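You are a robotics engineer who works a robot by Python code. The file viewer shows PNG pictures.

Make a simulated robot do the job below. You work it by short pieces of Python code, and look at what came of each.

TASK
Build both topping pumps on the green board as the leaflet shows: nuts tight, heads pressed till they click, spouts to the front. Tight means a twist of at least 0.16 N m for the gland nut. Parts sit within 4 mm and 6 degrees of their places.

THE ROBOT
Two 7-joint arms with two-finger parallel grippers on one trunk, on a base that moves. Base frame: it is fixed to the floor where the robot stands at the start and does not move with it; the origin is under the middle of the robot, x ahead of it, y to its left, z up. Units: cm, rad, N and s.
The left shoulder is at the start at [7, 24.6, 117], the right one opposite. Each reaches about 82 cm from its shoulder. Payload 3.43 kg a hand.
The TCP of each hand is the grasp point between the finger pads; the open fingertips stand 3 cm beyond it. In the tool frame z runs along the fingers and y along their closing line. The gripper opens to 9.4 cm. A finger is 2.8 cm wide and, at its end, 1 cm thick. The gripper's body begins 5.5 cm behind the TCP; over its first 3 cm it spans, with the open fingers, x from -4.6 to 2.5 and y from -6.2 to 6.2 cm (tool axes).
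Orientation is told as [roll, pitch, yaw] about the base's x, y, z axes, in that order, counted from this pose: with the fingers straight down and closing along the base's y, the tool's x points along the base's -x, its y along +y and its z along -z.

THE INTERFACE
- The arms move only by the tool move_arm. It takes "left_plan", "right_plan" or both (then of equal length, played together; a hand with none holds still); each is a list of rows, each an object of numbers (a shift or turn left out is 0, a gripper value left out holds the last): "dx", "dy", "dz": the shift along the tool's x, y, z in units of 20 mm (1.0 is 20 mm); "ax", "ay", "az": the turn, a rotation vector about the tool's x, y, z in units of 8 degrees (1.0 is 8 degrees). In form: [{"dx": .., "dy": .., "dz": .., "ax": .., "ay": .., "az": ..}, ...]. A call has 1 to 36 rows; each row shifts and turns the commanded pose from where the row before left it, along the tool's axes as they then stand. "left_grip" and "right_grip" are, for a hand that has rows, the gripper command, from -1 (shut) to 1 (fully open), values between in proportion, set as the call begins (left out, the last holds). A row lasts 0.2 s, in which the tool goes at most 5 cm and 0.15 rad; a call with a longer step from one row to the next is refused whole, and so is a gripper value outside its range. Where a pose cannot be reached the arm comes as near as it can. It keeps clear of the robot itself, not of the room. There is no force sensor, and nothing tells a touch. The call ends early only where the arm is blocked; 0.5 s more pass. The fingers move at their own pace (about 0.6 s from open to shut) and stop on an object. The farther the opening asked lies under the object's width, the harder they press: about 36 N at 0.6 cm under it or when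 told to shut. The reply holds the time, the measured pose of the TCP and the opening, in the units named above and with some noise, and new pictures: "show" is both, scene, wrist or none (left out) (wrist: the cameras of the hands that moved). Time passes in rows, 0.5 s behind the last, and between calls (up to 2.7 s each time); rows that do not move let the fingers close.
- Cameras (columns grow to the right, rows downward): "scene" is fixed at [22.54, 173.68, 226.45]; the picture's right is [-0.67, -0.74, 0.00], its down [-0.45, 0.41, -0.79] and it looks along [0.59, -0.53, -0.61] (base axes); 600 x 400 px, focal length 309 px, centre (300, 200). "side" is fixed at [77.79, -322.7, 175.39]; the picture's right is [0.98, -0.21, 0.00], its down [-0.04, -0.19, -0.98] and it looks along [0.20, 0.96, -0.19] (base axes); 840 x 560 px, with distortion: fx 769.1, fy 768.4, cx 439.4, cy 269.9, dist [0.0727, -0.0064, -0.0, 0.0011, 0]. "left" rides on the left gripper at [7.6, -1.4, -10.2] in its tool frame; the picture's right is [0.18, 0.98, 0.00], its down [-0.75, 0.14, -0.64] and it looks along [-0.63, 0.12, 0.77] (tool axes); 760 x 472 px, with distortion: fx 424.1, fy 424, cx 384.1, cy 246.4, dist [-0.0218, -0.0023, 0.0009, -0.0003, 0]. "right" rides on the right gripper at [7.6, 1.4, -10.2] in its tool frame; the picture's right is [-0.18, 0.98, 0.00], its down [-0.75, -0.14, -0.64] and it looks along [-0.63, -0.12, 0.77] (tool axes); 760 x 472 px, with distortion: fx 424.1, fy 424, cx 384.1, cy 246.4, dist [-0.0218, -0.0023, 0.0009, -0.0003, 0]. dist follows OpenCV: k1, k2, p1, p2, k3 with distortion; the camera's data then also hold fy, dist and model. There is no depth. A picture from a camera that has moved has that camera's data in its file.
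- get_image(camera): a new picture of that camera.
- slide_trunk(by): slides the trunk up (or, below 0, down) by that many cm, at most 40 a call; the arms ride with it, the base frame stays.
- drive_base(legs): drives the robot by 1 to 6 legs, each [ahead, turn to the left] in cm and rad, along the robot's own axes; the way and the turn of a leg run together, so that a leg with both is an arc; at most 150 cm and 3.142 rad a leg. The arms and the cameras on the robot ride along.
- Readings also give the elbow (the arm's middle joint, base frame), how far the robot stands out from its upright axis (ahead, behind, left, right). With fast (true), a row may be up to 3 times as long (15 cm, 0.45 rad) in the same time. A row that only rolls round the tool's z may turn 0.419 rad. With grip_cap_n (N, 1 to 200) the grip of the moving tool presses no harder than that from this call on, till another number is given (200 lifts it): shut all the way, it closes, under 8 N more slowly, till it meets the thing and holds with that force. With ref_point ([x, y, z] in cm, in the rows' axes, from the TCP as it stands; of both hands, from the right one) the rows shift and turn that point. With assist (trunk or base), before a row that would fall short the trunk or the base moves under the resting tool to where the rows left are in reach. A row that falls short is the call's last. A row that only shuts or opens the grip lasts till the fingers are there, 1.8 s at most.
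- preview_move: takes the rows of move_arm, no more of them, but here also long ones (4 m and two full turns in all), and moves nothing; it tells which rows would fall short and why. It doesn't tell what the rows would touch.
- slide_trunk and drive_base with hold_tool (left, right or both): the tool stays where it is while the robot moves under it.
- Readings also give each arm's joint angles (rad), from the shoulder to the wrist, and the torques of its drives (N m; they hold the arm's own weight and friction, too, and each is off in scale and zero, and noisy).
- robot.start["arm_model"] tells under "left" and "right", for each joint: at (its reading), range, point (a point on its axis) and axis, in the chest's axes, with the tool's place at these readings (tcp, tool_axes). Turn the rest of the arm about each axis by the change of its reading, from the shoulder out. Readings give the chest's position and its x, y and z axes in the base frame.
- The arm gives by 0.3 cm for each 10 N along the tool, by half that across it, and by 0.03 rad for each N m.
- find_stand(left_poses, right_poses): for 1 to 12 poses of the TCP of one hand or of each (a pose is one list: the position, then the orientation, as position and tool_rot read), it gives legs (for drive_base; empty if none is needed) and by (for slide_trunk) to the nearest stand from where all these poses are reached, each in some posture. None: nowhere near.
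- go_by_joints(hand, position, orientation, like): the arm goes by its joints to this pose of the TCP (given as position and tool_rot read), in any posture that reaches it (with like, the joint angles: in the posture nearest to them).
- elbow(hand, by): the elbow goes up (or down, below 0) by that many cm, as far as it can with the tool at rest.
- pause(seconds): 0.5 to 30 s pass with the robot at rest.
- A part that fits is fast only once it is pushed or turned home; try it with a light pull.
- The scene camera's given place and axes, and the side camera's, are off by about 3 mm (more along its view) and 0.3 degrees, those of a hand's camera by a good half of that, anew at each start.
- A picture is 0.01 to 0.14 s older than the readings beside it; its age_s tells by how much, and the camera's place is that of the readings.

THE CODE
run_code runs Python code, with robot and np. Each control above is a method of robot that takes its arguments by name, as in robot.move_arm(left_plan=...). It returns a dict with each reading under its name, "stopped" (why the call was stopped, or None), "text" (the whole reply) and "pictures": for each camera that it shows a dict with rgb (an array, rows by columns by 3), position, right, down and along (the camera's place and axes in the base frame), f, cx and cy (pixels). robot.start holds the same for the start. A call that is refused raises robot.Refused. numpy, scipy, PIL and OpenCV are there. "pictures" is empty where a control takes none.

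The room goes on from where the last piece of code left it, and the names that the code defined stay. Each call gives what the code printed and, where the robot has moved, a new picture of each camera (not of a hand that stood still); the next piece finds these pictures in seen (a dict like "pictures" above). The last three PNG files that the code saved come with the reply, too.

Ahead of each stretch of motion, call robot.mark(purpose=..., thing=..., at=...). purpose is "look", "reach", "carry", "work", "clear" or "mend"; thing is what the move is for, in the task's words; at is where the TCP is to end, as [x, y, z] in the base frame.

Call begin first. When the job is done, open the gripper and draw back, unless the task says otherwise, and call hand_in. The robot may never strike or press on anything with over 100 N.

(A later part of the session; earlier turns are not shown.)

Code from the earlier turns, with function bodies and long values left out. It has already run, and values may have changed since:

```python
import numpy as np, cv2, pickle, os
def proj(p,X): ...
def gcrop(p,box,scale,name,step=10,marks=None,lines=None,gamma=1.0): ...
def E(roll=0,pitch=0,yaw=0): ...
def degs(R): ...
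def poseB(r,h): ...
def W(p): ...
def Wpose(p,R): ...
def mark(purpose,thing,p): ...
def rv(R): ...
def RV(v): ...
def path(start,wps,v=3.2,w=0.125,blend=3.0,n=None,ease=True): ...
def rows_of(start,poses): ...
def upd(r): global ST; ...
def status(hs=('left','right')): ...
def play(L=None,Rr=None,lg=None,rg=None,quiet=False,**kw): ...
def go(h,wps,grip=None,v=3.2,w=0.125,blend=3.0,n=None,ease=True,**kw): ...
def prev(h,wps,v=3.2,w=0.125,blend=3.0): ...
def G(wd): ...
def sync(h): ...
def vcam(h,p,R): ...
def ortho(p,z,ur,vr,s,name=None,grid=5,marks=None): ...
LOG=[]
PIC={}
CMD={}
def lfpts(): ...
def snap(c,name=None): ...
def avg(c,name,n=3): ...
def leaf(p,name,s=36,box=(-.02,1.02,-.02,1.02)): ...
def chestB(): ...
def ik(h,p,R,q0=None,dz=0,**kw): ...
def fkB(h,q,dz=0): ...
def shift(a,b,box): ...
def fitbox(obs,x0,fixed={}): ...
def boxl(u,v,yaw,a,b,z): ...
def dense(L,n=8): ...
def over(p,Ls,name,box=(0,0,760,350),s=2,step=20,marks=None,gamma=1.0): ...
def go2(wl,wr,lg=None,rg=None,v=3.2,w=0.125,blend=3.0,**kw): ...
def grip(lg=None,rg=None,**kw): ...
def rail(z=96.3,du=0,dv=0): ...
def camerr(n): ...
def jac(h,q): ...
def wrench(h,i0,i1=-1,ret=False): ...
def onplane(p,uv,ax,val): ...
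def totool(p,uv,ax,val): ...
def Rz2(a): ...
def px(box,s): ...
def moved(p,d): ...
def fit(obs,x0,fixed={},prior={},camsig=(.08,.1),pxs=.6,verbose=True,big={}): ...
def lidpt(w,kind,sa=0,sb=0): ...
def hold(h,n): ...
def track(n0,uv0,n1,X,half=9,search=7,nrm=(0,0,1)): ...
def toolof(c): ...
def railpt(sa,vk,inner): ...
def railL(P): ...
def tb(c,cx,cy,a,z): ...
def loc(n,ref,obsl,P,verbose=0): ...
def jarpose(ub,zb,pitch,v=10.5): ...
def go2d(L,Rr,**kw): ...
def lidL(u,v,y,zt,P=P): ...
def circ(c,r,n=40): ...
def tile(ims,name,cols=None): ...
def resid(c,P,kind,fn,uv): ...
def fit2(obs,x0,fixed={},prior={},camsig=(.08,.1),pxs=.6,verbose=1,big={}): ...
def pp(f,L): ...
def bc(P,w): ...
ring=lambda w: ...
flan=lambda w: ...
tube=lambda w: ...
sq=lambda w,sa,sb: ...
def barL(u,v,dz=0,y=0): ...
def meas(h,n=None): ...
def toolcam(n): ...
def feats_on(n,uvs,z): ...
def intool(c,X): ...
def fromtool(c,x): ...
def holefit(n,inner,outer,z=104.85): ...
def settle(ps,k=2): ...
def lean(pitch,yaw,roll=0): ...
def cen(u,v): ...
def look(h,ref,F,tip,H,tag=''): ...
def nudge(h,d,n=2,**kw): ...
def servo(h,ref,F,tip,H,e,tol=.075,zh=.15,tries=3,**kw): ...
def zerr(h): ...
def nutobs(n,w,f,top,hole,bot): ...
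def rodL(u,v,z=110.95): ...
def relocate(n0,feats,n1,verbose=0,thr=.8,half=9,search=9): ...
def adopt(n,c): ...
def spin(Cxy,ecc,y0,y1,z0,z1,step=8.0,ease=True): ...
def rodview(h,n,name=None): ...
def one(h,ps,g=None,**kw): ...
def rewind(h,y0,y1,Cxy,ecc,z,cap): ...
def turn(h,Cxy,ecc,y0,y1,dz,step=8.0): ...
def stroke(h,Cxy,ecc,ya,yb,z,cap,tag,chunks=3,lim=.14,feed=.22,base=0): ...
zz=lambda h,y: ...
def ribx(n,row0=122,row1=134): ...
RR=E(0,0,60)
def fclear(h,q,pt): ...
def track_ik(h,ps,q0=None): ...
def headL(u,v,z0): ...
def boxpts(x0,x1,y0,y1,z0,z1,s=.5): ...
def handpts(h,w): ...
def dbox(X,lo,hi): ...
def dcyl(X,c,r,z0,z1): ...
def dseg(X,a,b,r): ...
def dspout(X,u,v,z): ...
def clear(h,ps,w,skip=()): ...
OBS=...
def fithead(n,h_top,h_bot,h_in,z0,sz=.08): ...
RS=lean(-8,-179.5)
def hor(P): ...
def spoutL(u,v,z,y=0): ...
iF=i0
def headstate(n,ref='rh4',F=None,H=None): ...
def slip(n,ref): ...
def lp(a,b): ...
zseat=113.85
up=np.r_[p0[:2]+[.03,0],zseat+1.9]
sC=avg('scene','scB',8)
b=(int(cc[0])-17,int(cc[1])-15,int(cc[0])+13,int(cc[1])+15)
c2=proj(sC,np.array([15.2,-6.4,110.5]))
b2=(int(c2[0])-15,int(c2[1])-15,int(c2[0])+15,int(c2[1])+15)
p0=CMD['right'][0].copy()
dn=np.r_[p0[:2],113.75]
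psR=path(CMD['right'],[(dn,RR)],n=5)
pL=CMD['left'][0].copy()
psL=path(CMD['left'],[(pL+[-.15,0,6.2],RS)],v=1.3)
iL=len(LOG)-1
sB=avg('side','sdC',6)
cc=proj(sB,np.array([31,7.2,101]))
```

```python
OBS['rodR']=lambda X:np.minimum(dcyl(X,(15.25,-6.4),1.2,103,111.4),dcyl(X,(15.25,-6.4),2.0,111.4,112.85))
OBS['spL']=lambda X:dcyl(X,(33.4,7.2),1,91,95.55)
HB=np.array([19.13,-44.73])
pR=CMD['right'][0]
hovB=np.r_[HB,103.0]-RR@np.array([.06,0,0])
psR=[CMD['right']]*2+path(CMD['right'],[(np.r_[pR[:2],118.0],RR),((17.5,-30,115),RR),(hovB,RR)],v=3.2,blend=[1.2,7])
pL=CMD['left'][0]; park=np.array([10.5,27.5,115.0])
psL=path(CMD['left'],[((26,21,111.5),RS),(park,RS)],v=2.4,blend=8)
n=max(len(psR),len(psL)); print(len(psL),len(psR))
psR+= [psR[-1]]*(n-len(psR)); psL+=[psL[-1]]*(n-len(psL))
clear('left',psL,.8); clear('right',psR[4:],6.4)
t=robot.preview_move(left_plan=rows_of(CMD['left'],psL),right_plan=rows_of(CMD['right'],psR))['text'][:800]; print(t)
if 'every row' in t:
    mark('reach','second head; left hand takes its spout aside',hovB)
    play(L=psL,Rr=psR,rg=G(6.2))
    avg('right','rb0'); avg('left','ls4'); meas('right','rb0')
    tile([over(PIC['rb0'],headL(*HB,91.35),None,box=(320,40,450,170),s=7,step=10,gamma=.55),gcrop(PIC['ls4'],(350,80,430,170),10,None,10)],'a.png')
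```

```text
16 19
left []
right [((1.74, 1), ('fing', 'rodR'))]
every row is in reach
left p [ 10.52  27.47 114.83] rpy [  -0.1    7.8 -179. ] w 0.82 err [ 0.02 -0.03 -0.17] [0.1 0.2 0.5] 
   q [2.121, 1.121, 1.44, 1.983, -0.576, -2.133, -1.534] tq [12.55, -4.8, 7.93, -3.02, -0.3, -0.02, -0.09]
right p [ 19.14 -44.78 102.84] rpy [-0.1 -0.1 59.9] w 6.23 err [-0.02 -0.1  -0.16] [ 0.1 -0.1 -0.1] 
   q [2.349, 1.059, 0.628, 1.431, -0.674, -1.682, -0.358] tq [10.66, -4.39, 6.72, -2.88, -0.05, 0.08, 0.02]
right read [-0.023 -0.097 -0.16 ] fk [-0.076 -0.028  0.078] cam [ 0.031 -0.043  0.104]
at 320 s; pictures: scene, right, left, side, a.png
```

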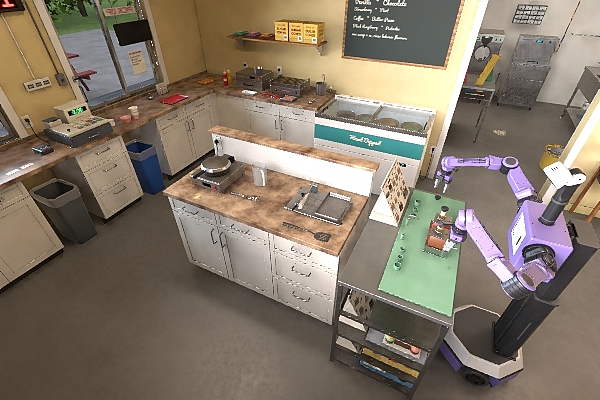

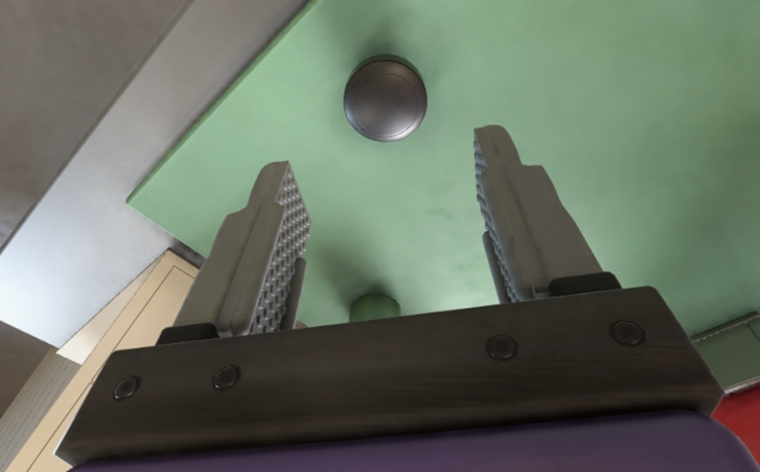

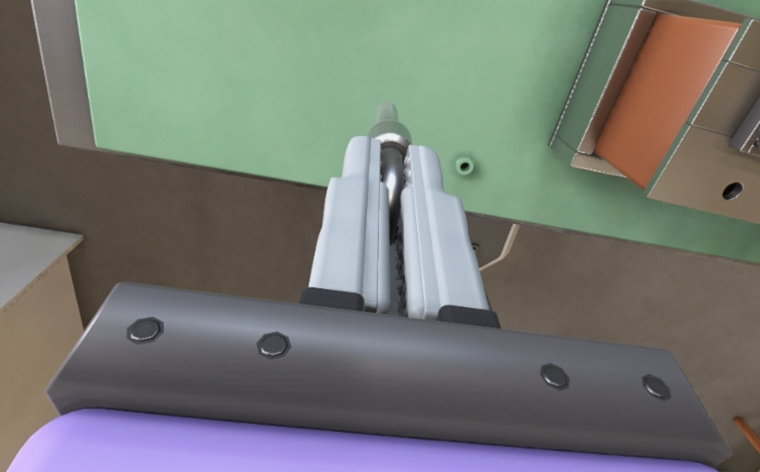

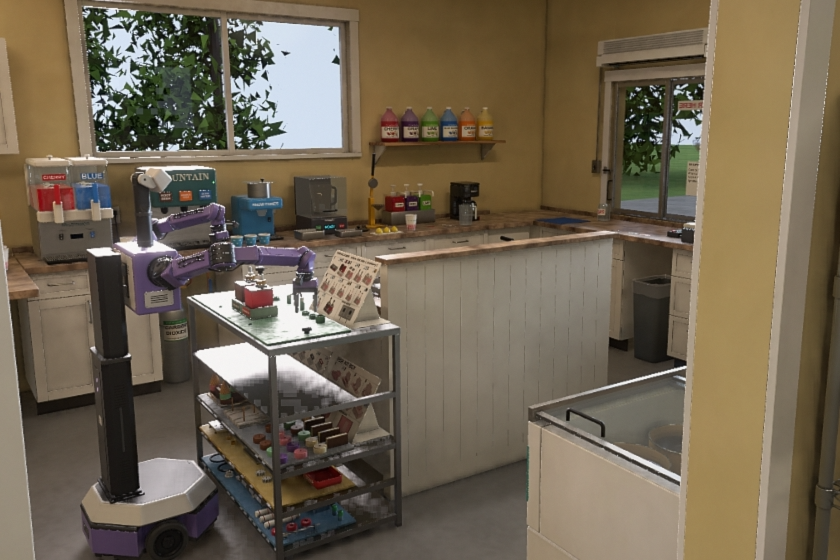

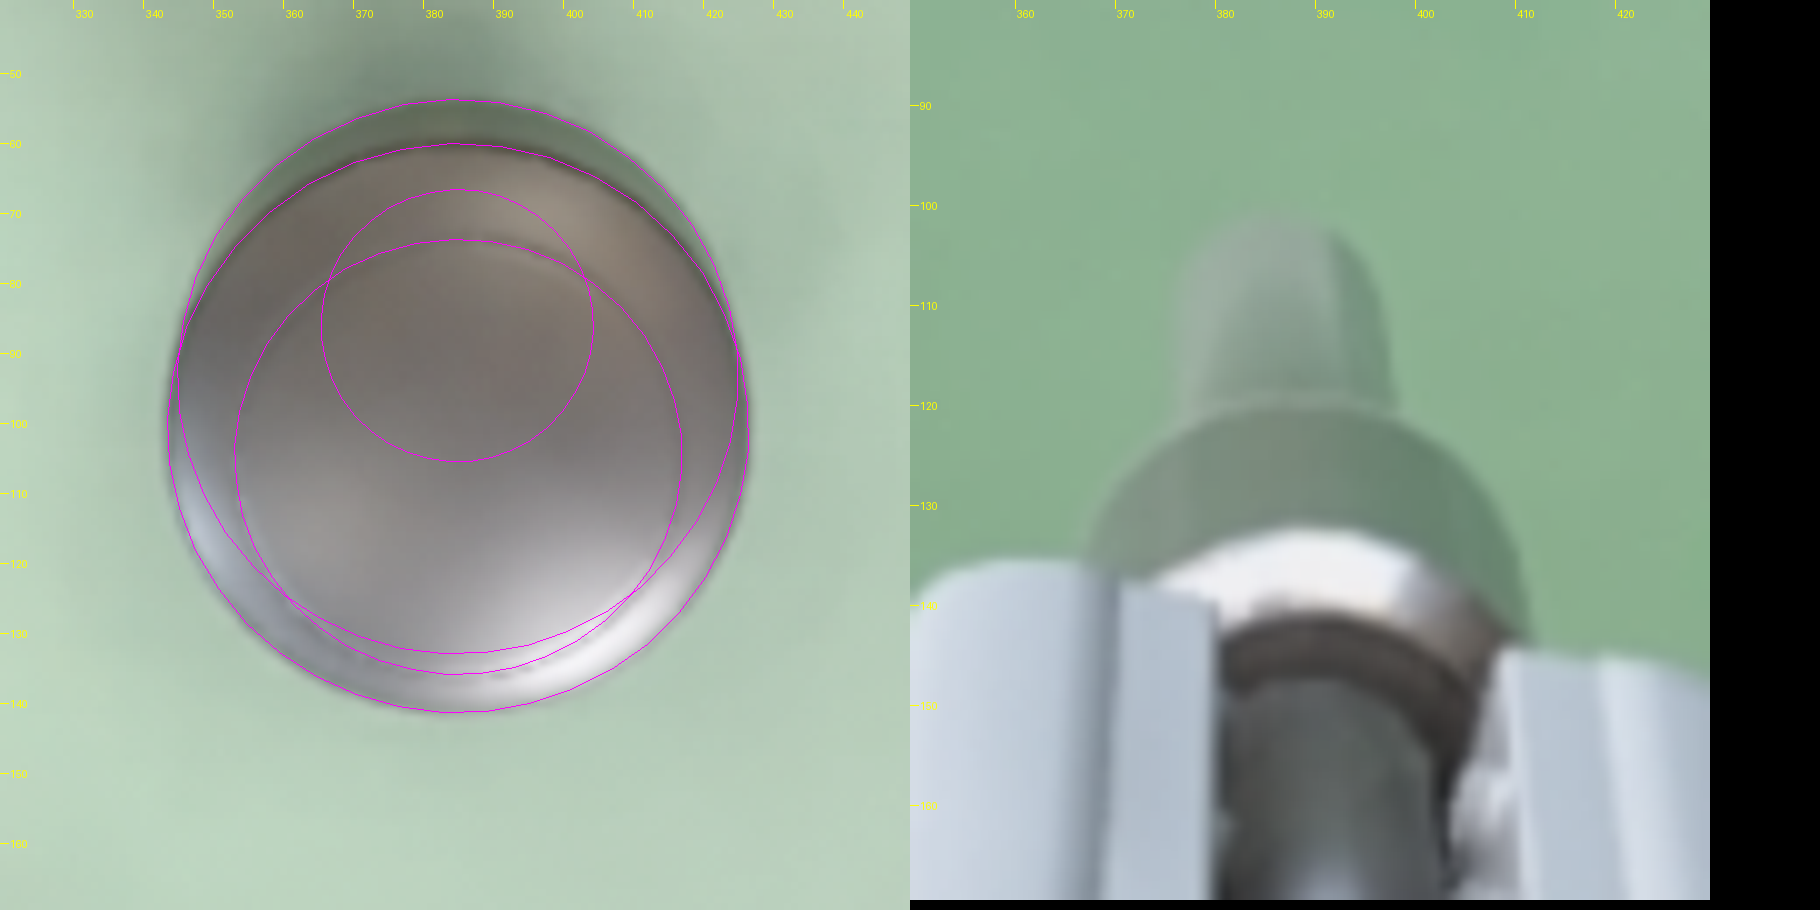

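```python
offR=toolof(PIC['rb0'])[0]-CMD['right'][0]
gB=np.r_[HB-offR[:2],95.0]-RR@np.array([.06,0,0])
mark('reach','second head',gB)
play(Rr=path(CMD['right'],[(gB,RR)],v=1.9))
avg('right','rb1'); toolcam('rb1'); hz=-(toolof(PIC['rb1'])[0][2]-91.35)
d=shift(PIC['rh2'],PIC['rb1'],(322,120,455,250)); print('shift to first head picture',d,hz)
if abs(d[0]+4)<9 and abs(d[1])<8:
    one('right',[CMD['right']],-1); print(ST['right_gripper_width'])
avg('right','rb2'); print(toolof(PIC['rb2'])[0],poseB(ST,'right')[0])
tile([gcrop(PIC[n],(300,100,470,260),5,None,10,gamma=.6) for n in('rh3','rb2')],'a.png')
print(shift(PIC['rh3'],PIC['rb2'],(345,120,425,250)))
```

```text
right p [ 19.15 -44.72  94.77] rpy [-0.1  0.  59.9] w 6.23 err [ 0.02 -0.08 -0.23] [-0.  -0.  -0.1] 
   q [2.182, 1.061, 0.625, 1.438, -0.796, -1.461, -0.435] tq [10.24, -3.71, 6.58, -3.17, -0.06, 0.04, -0.01]
shift to first head picture [-2.583 -0.854] -3.572788345770647
3.83
[ 19.143 -44.619  94.815] [ 19.156 -44.782  94.78 ]
[ 1.219 -0.789]
at 323 s; pictures: scene, right, side, a.png
```

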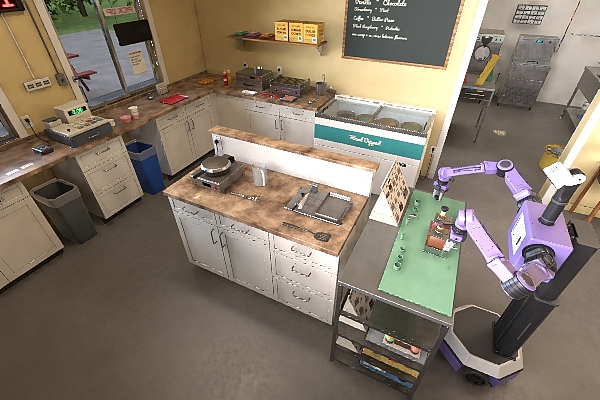

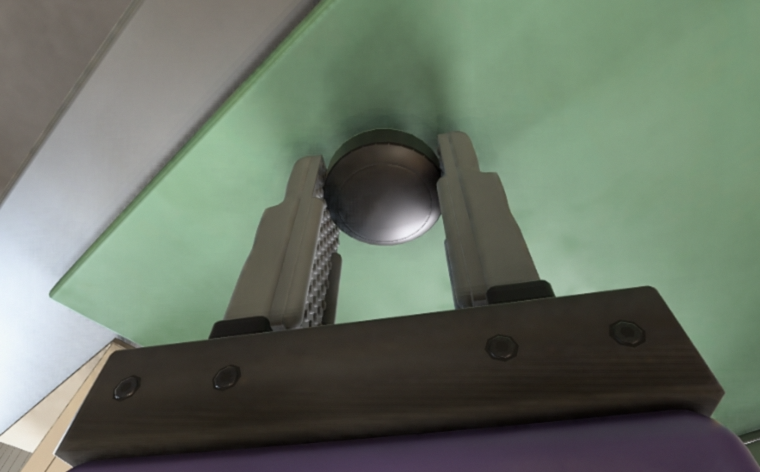

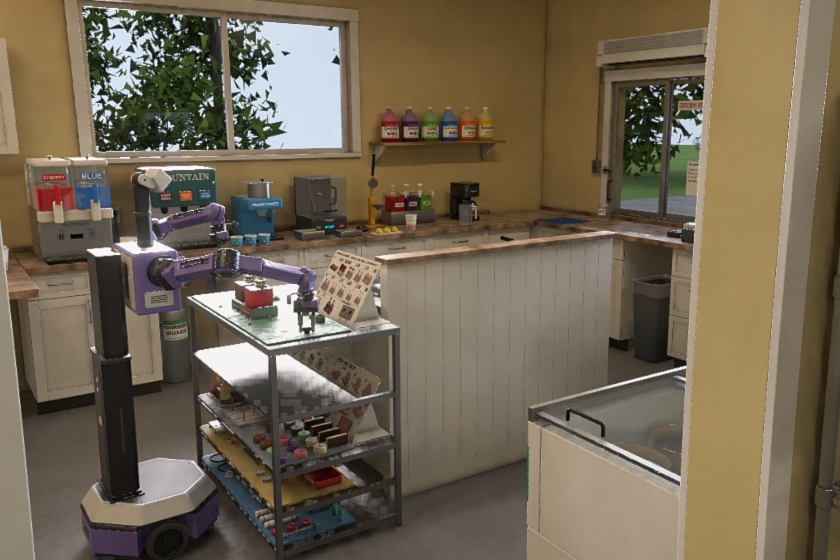

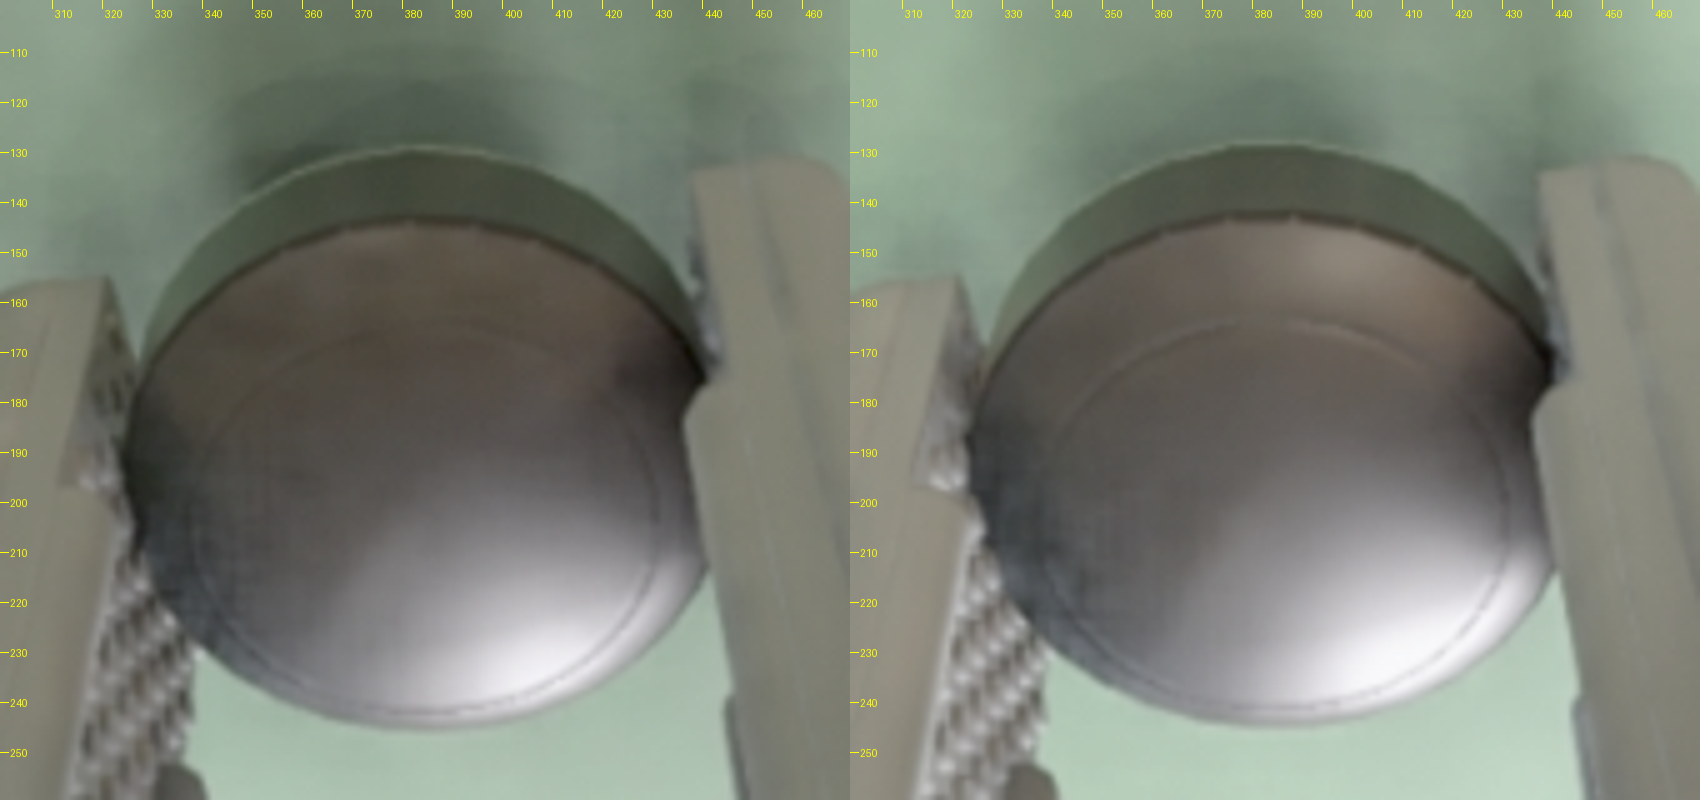

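```python
tipH=np.array([.11,.005,3.54])
pR=CMD['right'][0]
hov=np.array([15.25,6.3,110.98+4.9])-RR@tipH
psR=path(CMD['right'],[(pR+[0,0,6],RR),((16.5,-17,120.5),RR),(hov,RR)],v=3.2,blend=[4,8])
clear('right',psR,3.9); print(min(OBS['rodR']((p+R@tipH)[None])[0] for p,R in psR))
t=robot.preview_move(right_plan=rows_of(CMD['right'],psR))['text'][:800]; print(len(psR),t)
if 'every row' in t:
    mark('carry','second head to the chocolate rod',hov)
    play(Rr=psR)
    avg('right','rb3'); meas('right','rb3')
    over(PIC['rb3'],rodL(15.25,6.3)+[circ((15.25,6.3,106.85),2.14)],'a.png',box=(290,0,480,200),s=5,step=10,gamma=.9)
    gcrop(PIC['rb3'],(355,65,415,130),14,'b.png',10,gamma=1.3)
```

```text
right []
3.6224461705287894
22 every row is in reach
right p [ 15.31   6.34 119.33] rpy [-0.1  0.  59.9] w 3.83 err [ 0.   -0.06 -0.09] [-0.  -0.  -0.1] 
   q [2.412, -0.075, 0.976, 1.105, 0.04, -1.854, 0.435] tq [11.42, 4.47, 3.69, -7.11, -0.05, 0.06, 0.0]
right read [ 0.003 -0.056 -0.09 ] fk [-0.028 -0.116  0.023] cam [ 0.064  0.026 -0.058]
at 328 s; pictures: scene, right, side, a.png, b.png
```

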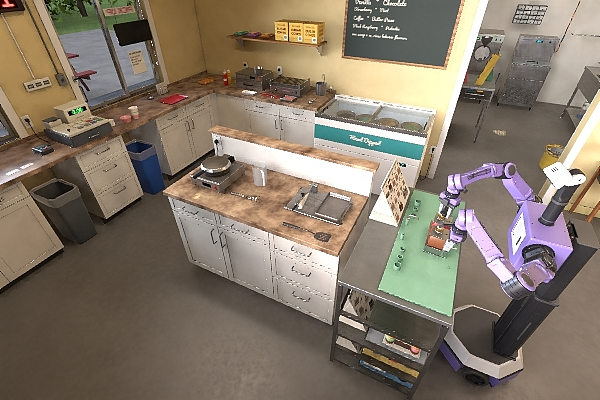

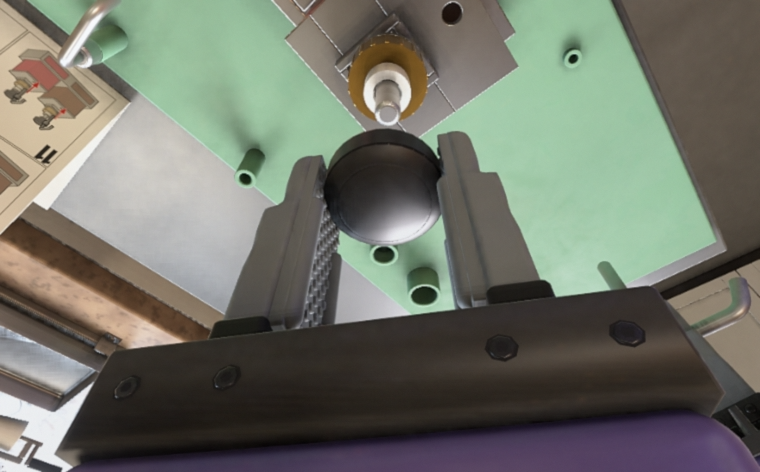

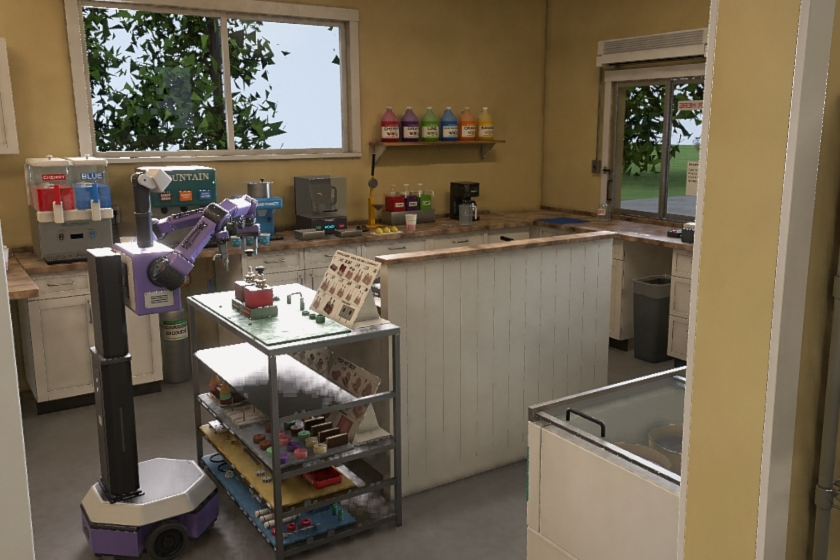

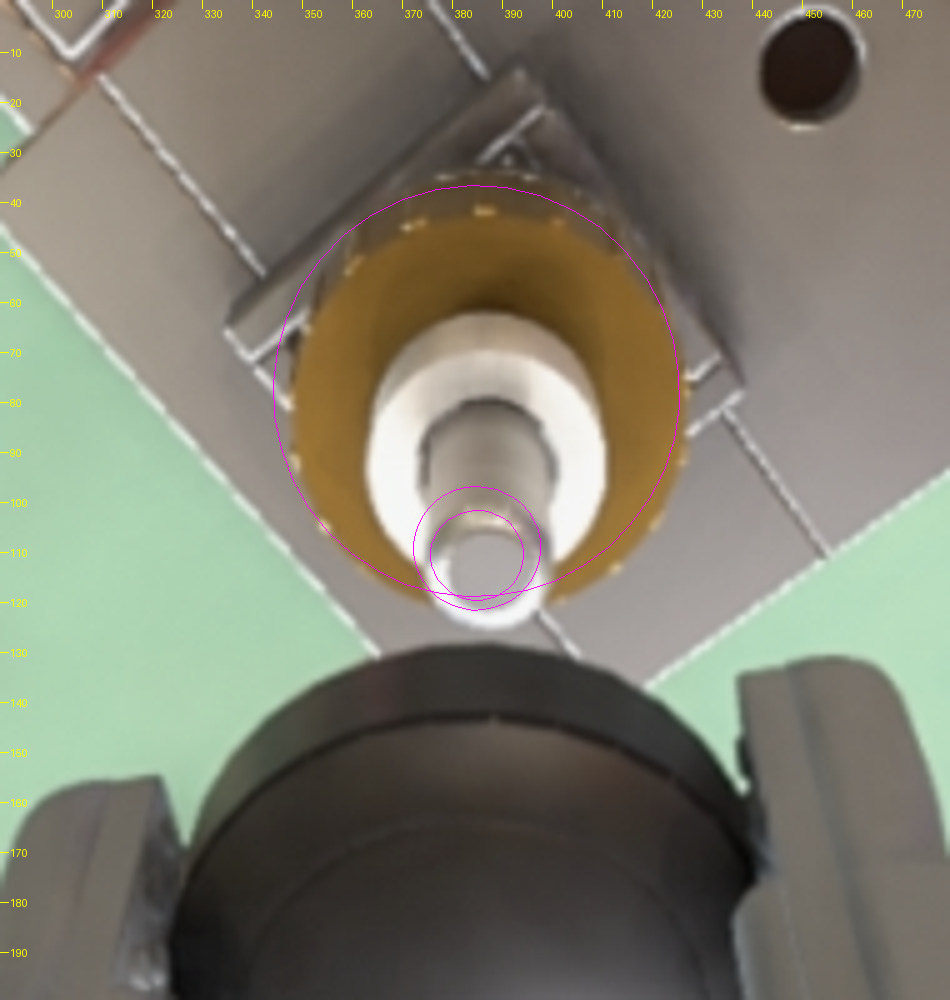

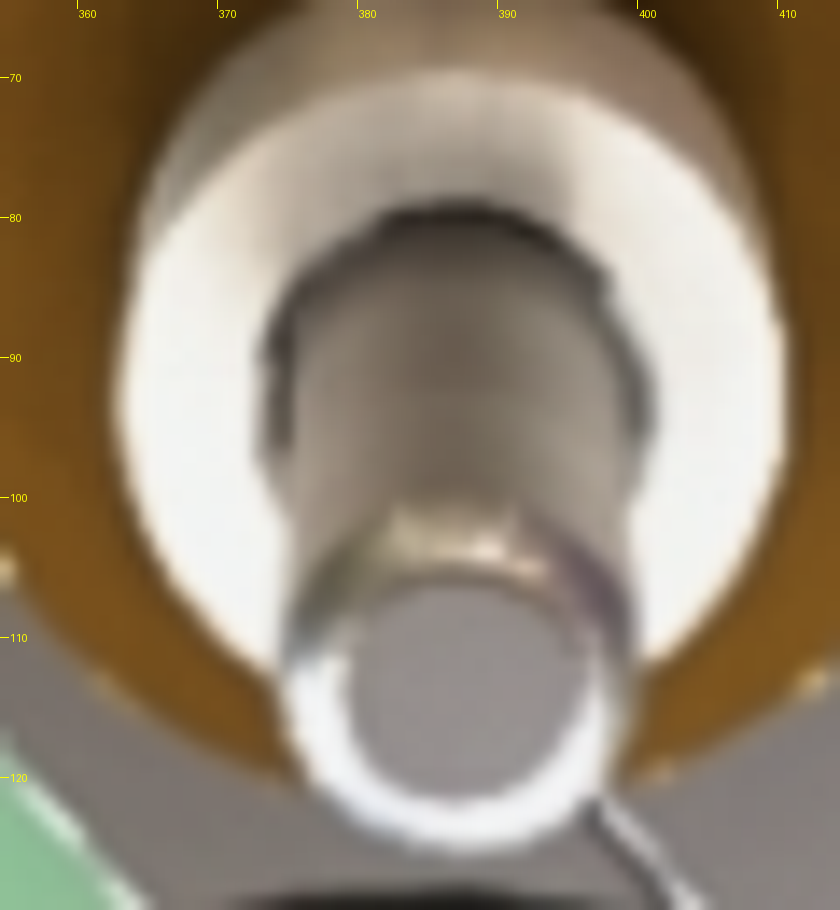

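```python
f=px((355,65),14)
o=[('rb3','circ',lambda P:((P.u,P.v,110.98),P.r),pp(f,[(345,695),(465,578),(590,690),(460,800),(380,770),(555,765)])),
   ('rb3','circ',lambda P:((P.u,P.v,110.83),.58),pp(f,[(281,690),(465,502),(640,670),(470,852),(335,555),(590,550)]))]
P,C=fit2(o,dict(u=15.2,v=6.4,r=.4),camsig=None); HR=np.array([P.u,P.v,110.98])
f=px((290,0),5)
FR=feats_on('rb3',[f(830,557),f(262,272),f(100,80),f(487,75),f(810,66),(517,67),(286,39)],103.85)+feats_on('rb3',[f(226,328),f(520,72),f(742,393)],104.85)+feats_on('rb3',[(245,178)],95.55)+feats_on('rb3',[(572,59)],92)
e=fromtool(PIC['rb3'],tipH)-HR; print(e)
tgtR=CMD['right'][0]-e+[0,0,.45]
psR=path(CMD['right'],[(np.r_[tgtR[:2],tgtR[2]+1.5],RR),(tgtR,RR)],v=1.1,blend=.5)
mark('carry','second head onto the chocolate rod',tgtR)
play(Rr=psR); avg('right','rb4'); iF=len(LOG)-1
eR,c=headstate('rb4','rb3')
over(c,rodL(*HR)+[circ((*HR[:2],110.2),.58)],'a.png',box=(300,50,470,200),s=5,step=10)
```

```text
u=15.25(0.01) v=6.49(0.01) r=0.38(0.01)
max res px [0.5 0.6]
[ 0.066 -0.167  4.842]
right p [ 15.41   6.49 114.92] rpy [-0.1  0.  59.9] w 3.83 err [ 0.16 -0.07 -0.11] [-0.  -0.  -0.1] 
   q [2.382, -0.068, 0.944, 1.206, -0.049, -1.696, 0.391] tq [11.03, 5.02, 3.72, -7.07, -0.05, 0.08, -0.01]
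rb4 stem-rod [0.02 0.1  0.32] cmd z 115.03 zerr [ 0.09 -0.06 -0.13]
at 329 s; pictures: scene, right, side, a.png
```

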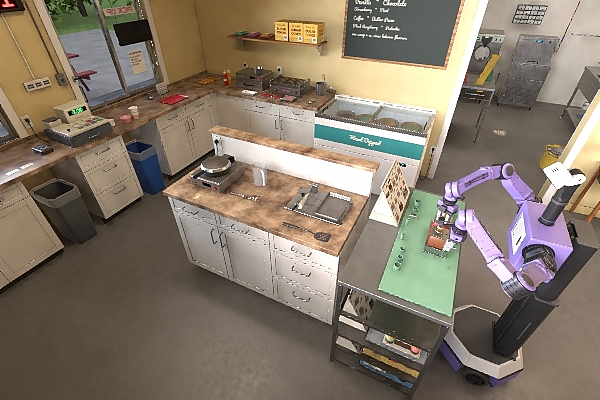

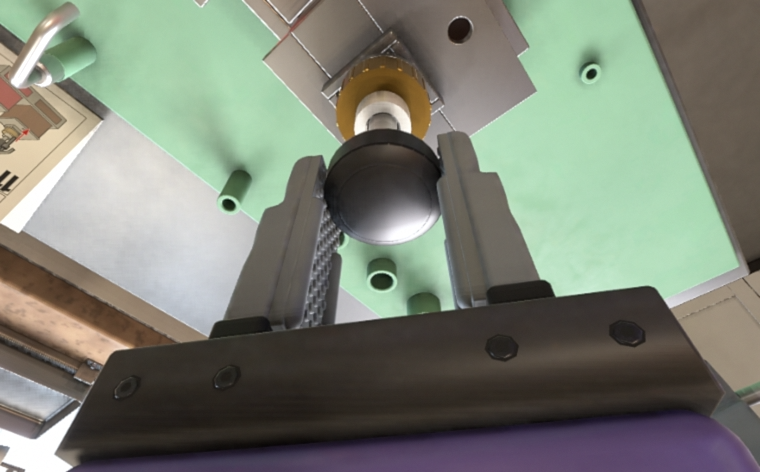

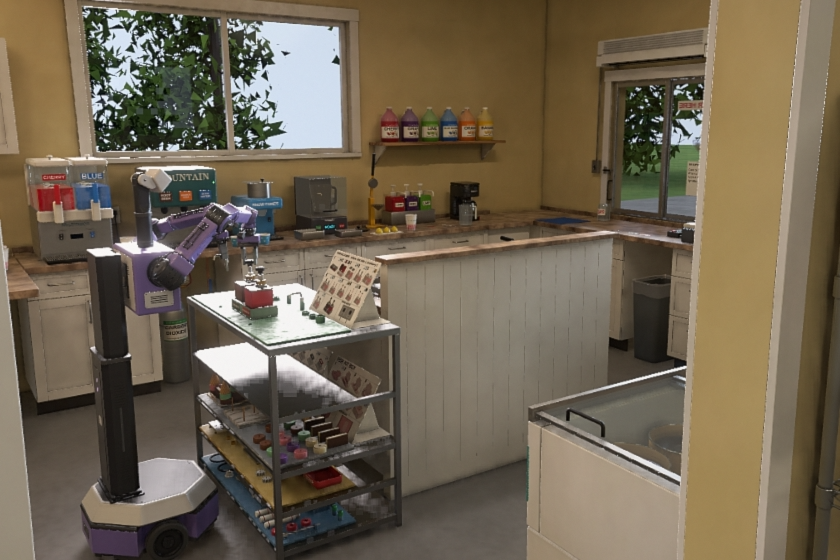

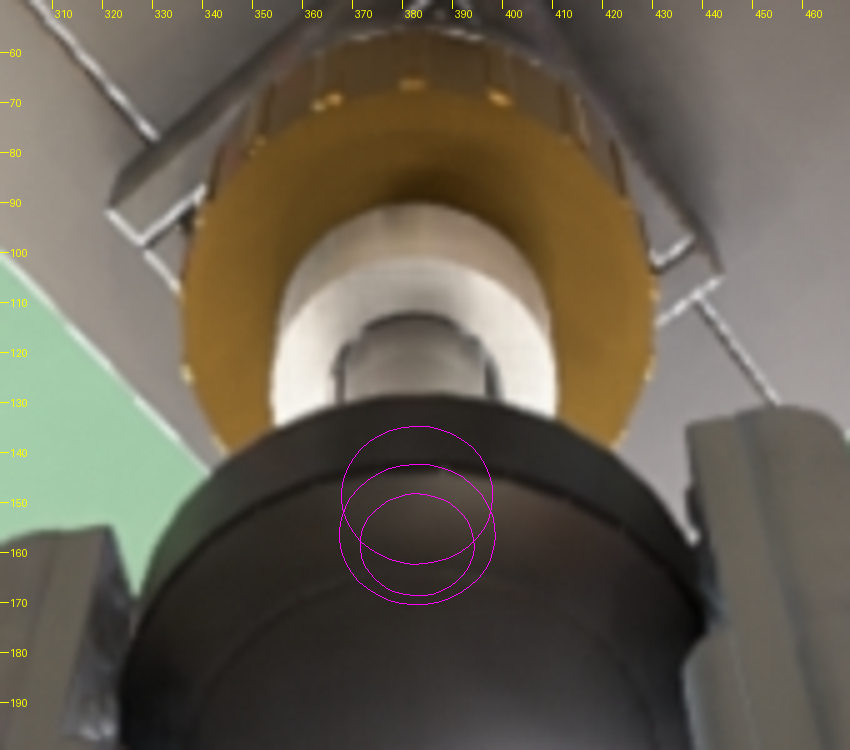

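```python
p0=CMD['right'][0].copy(); pa=p0+np.r_[-eR[:2]*.7,-.1]; p1=np.r_[pa[:2],p0[2]-eR[2]-.55]
mark('work','head (chocolate): press till it clicks',p1-[0,0,.3])
play(Rr=[(pa,RR)]+path((pa,RR),[(p1,RR)],n=3,ease=False),quiet=True)
avg('right','rb5'); F=wrench('right',iF,ret=True); e,c=headstate('rb5','rb3')
ims=[gcrop(PIC['rb5'],(310,50,460,260),4,None,10,gamma=.7)]
if e[2]<-.38 and F[2]<5:
    zseat=CMD['right'][0][2]-(.8+e[2]); print('zseat',zseat)
    nudge('right',[0,0,zseat-1.35-CMD['right'][0][2]],n=6)
    avg('right','rb6'); F=wrench('right',iF,ret=True); e,c=headstate('rb6','rb3'); print(slip('rb6','rb4'))
    ims.append(gcrop(PIC['rb6'],(310,50,460,260),4,None,10,gamma=.7))
avg('side','sdD',6)
tile(ims,'a.png')
```

```text
right dtq [ 0.03 -0.06 -0.08  0.05  0.02 -0.01 -0.01] F [0.  0.1 0.1] M [-0.02 -0.02 -0.01]
rb5 stem-rod [-0.15  0.05 -0.41] cmd z 114.16 zerr [-0.13  0.   -0.08]
zseat 113.77639629968438
right dtq [-9.71 -4.58 -4.38 10.61  0.37 -0.19  0.  ] F [10.1  7.  27.4] M [-1.18  1.35  0.  ]
rb6 stem-rod [-0.11  0.01 -0.85] cmd z 112.43 zerr [-0.14 -0.06  1.28]
(143, 143)
at 332 s; pictures: scene, right, side, a.png
```

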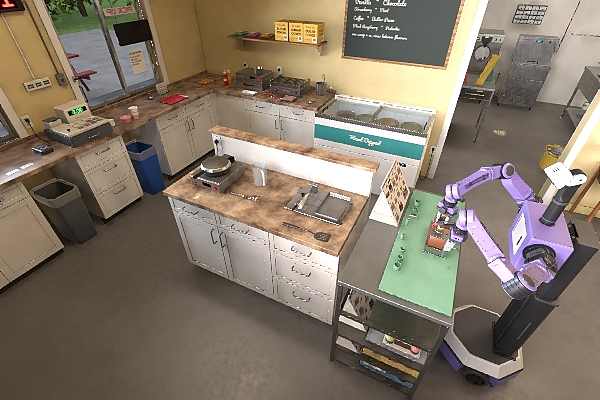

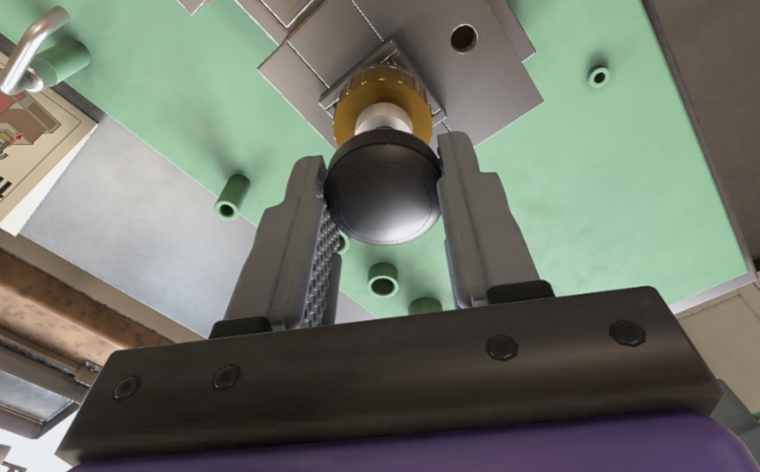

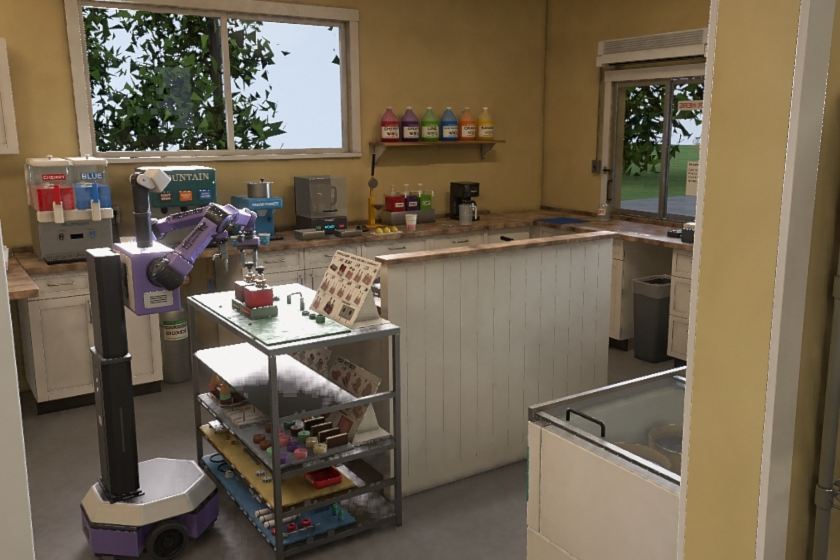

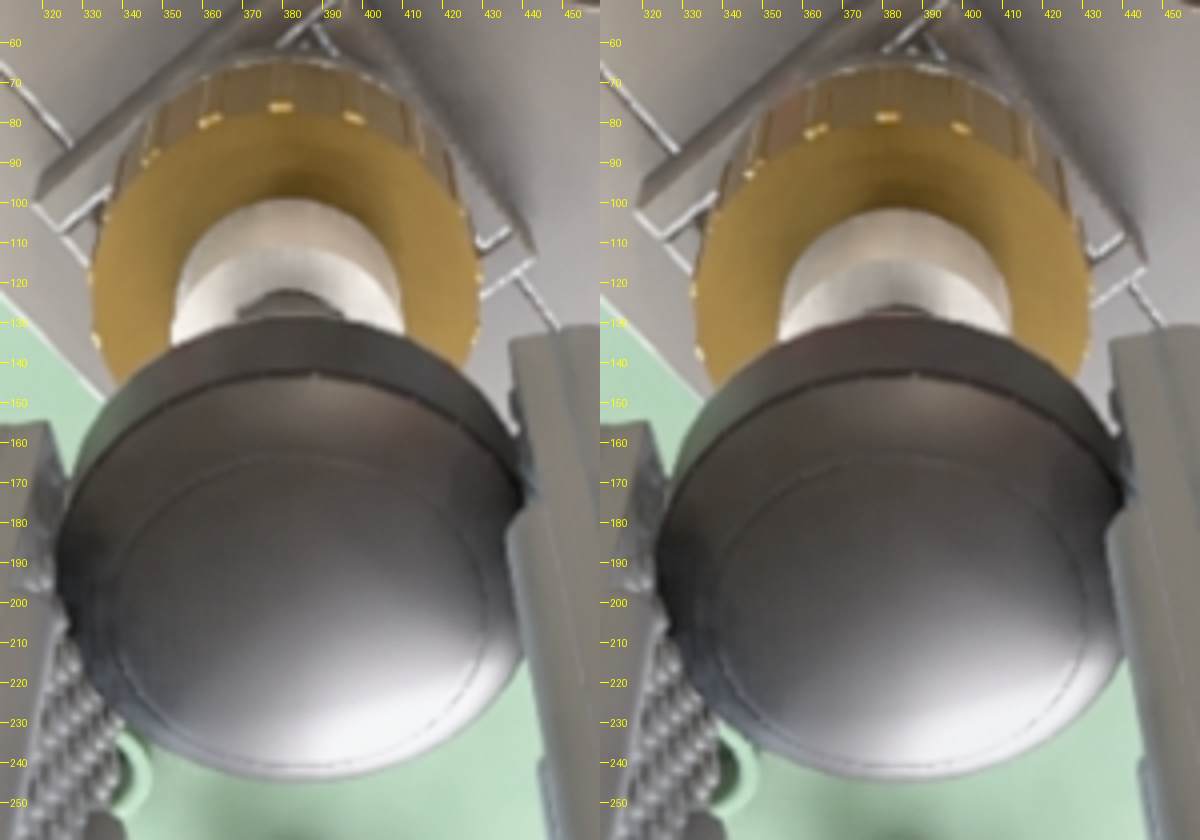

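```python
p0=CMD['right'][0].copy()
up=np.r_[p0[:2]+[.03,0],zseat+1.9]
mark('work','head (chocolate): check with a light pull',up)
play(Rr=path(CMD['right'],[(up,RR)],n=5))
avg('right','rb7'); F=wrench('right',iF,ret=True); e,c=headstate('rb7','rb3')
sB=avg('side','sdE',8); sC=avg('scene','scE',8)
cc=proj(sB,np.array([15.2,6.3,110.5])); b=(int(cc[0])-14,int(cc[1])-15,int(cc[0])+16,int(cc[1])+15)
c2=proj(sC,np.array([15.2,6.3,110.5])); b2=(int(c2[0])-15,int(c2[1])-15,int(c2[0])+15,int(c2[1])+15)
tile([gcrop(PIC['sdB'],b,20,None,5,gamma=.8),gcrop(sB,b,20,None,5,gamma=.8),gcrop(sC,b2,20,None,5)],'b.png')
tile([gcrop(PIC[n],(310,50,460,200),5,None,10,gamma=.6) for n in('rb4','rb7')],'a.png')
```

```text
right p [ 15.28   6.26 115.49] rpy [ 0.2 -0.2 60. ] w 3.83 err [ 0.02 -0.23 -0.19] [ 0.2  0.1 -0. ] 
   q [2.384, -0.058, 0.956, 1.204, -0.049, -1.714, 0.4] tq [11.42, 5.14, 3.62, -7.48, -0.15, -0.12, -0.01]
right dtq [ 0.39  0.12 -0.1  -0.41 -0.1  -0.2   0.  ] F [-0.5  0.2 -1.2] M [ 0.19 -0.13 -0.  ]
rb7 stem-rod [-0.02 -0.08  0.98] cmd z 115.68 zerr [ 0.01 -0.17 -0.17]
at 334 s; pictures: scene, right, side, b.png, a.png
```

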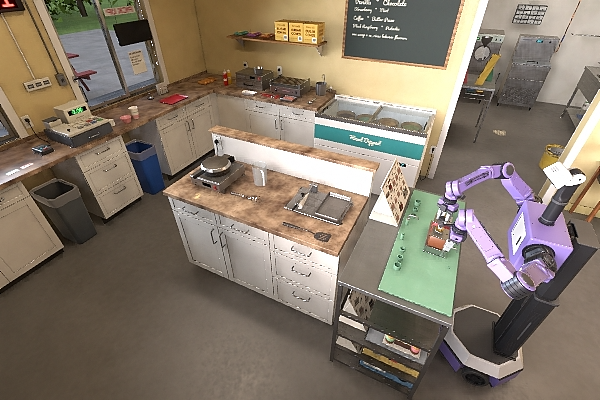

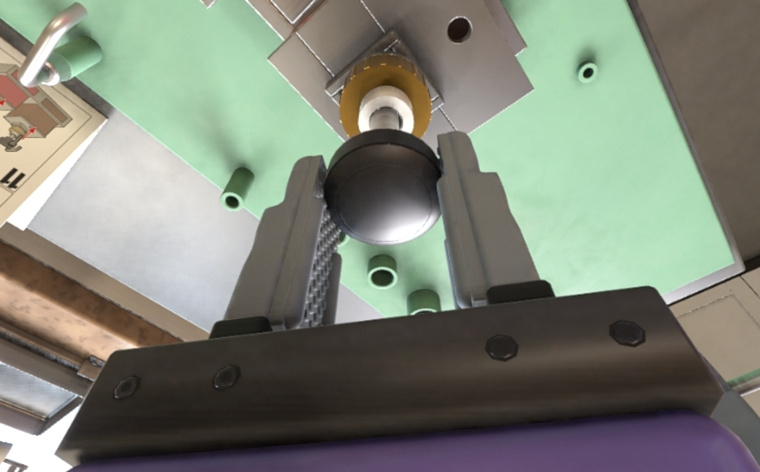

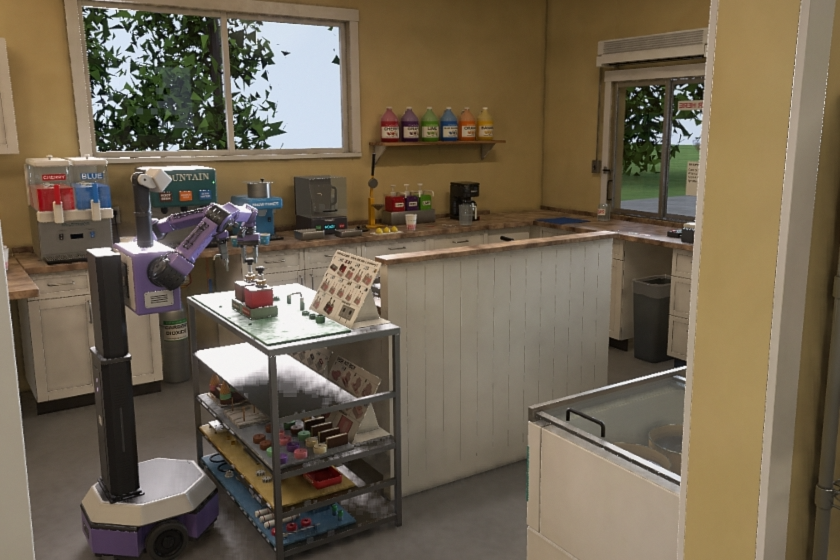

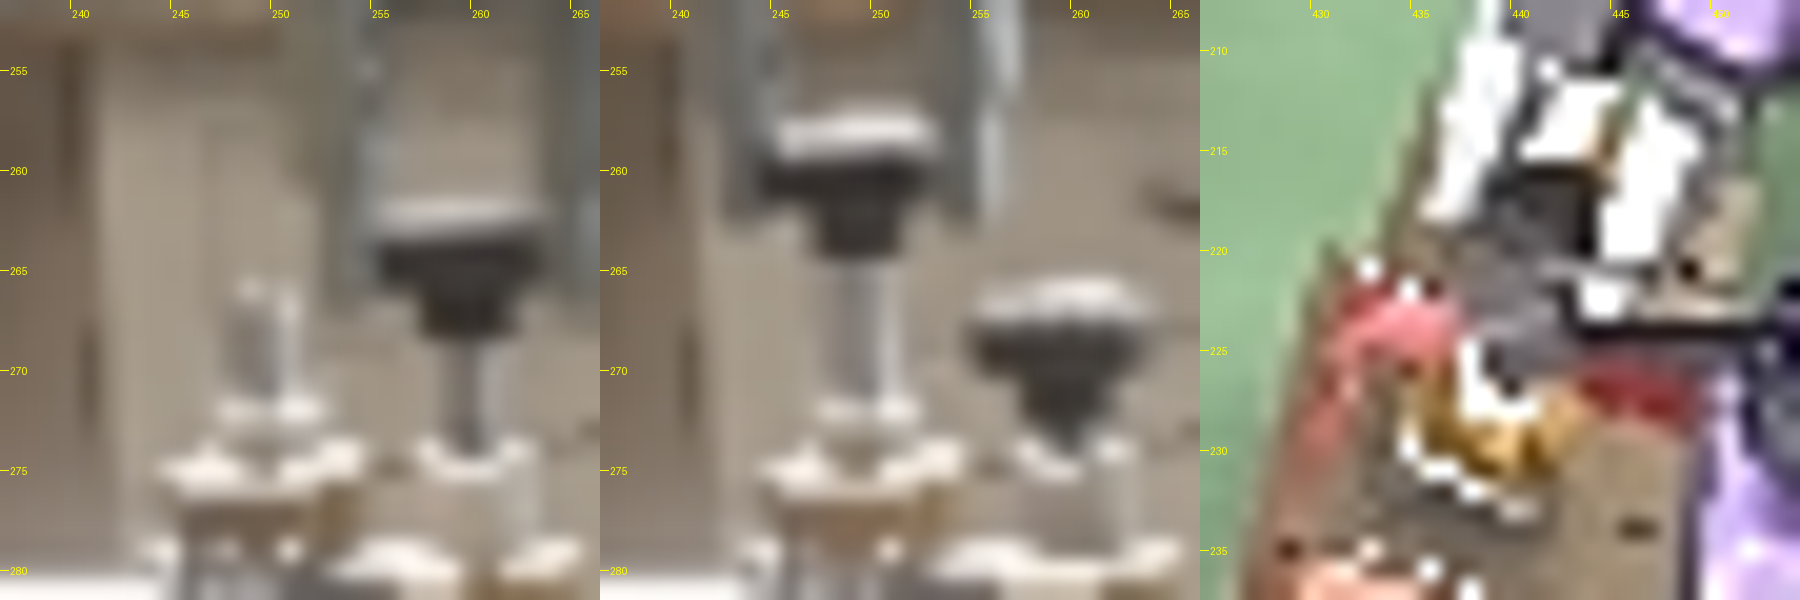

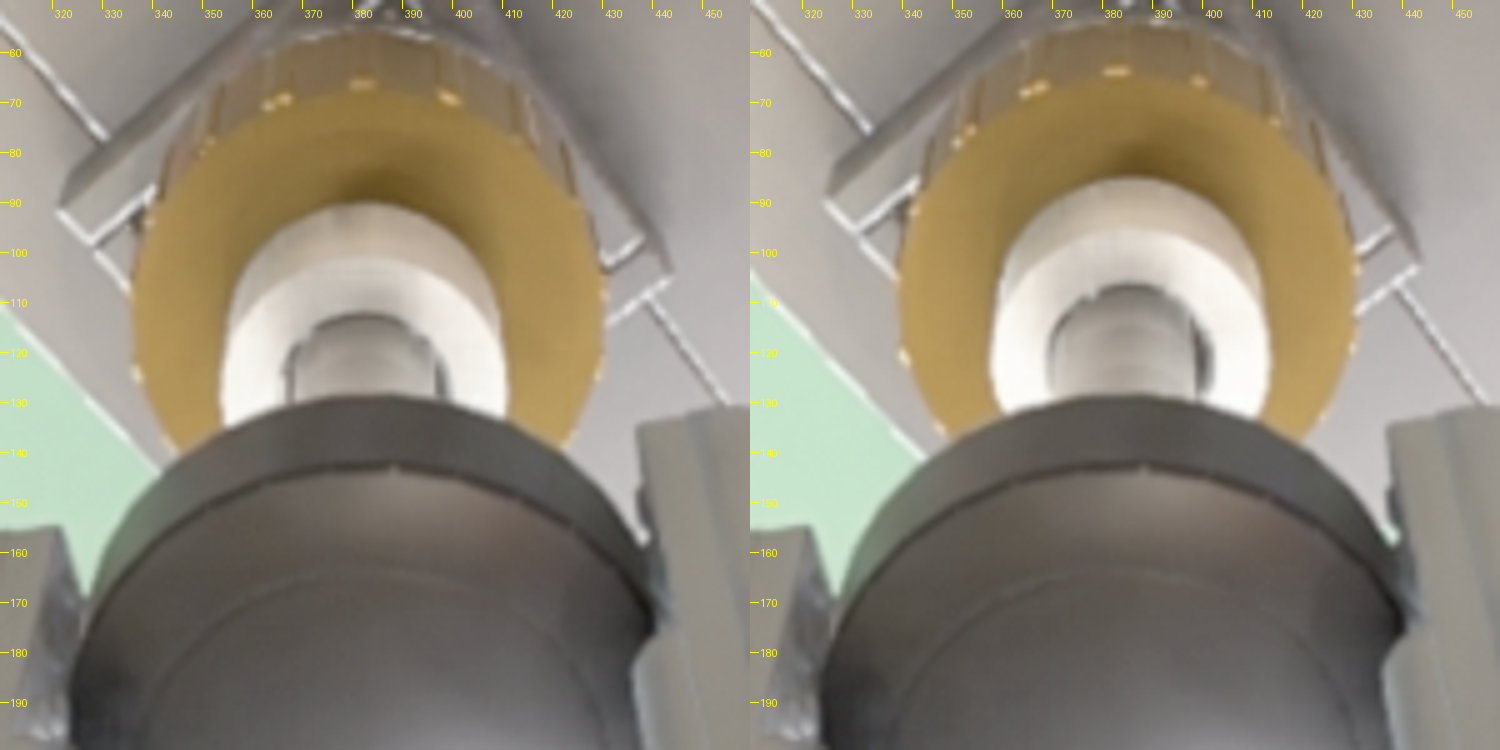

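```python
p0=CMD['right'][0].copy(); dn=np.r_[p0[:2]+[0,.05],zseat-.05]
mark('work','head (chocolate): back onto its spring',dn)
play(Rr=path(CMD['right'],[(dn,RR)],n=5),quiet=True); wrench('right',iF)
avg('right','rb8'); e,c=headstate('rb8','rb3')
avg('left','ls5',6)
tile([gcrop(PIC['rb3'],(585,245,645,305),14,None,10),gcrop(PIC['ls3'],(362,90,418,150),14,None,10)],'a.png')
```

```text
right dtq [ 0.24 -0.66 -0.17  0.04  0.1  -0.15  0.  ] F [ 0.1 -0.3 -0.1] M [ 0.21 -0.2   0.  ]
rb8 stem-rod [ 0.01  0.05 -0.8 ] cmd z 113.73 zerr [0.05 0.01 0.02]
at 335 s; pictures: scene, right, side, a.png
```

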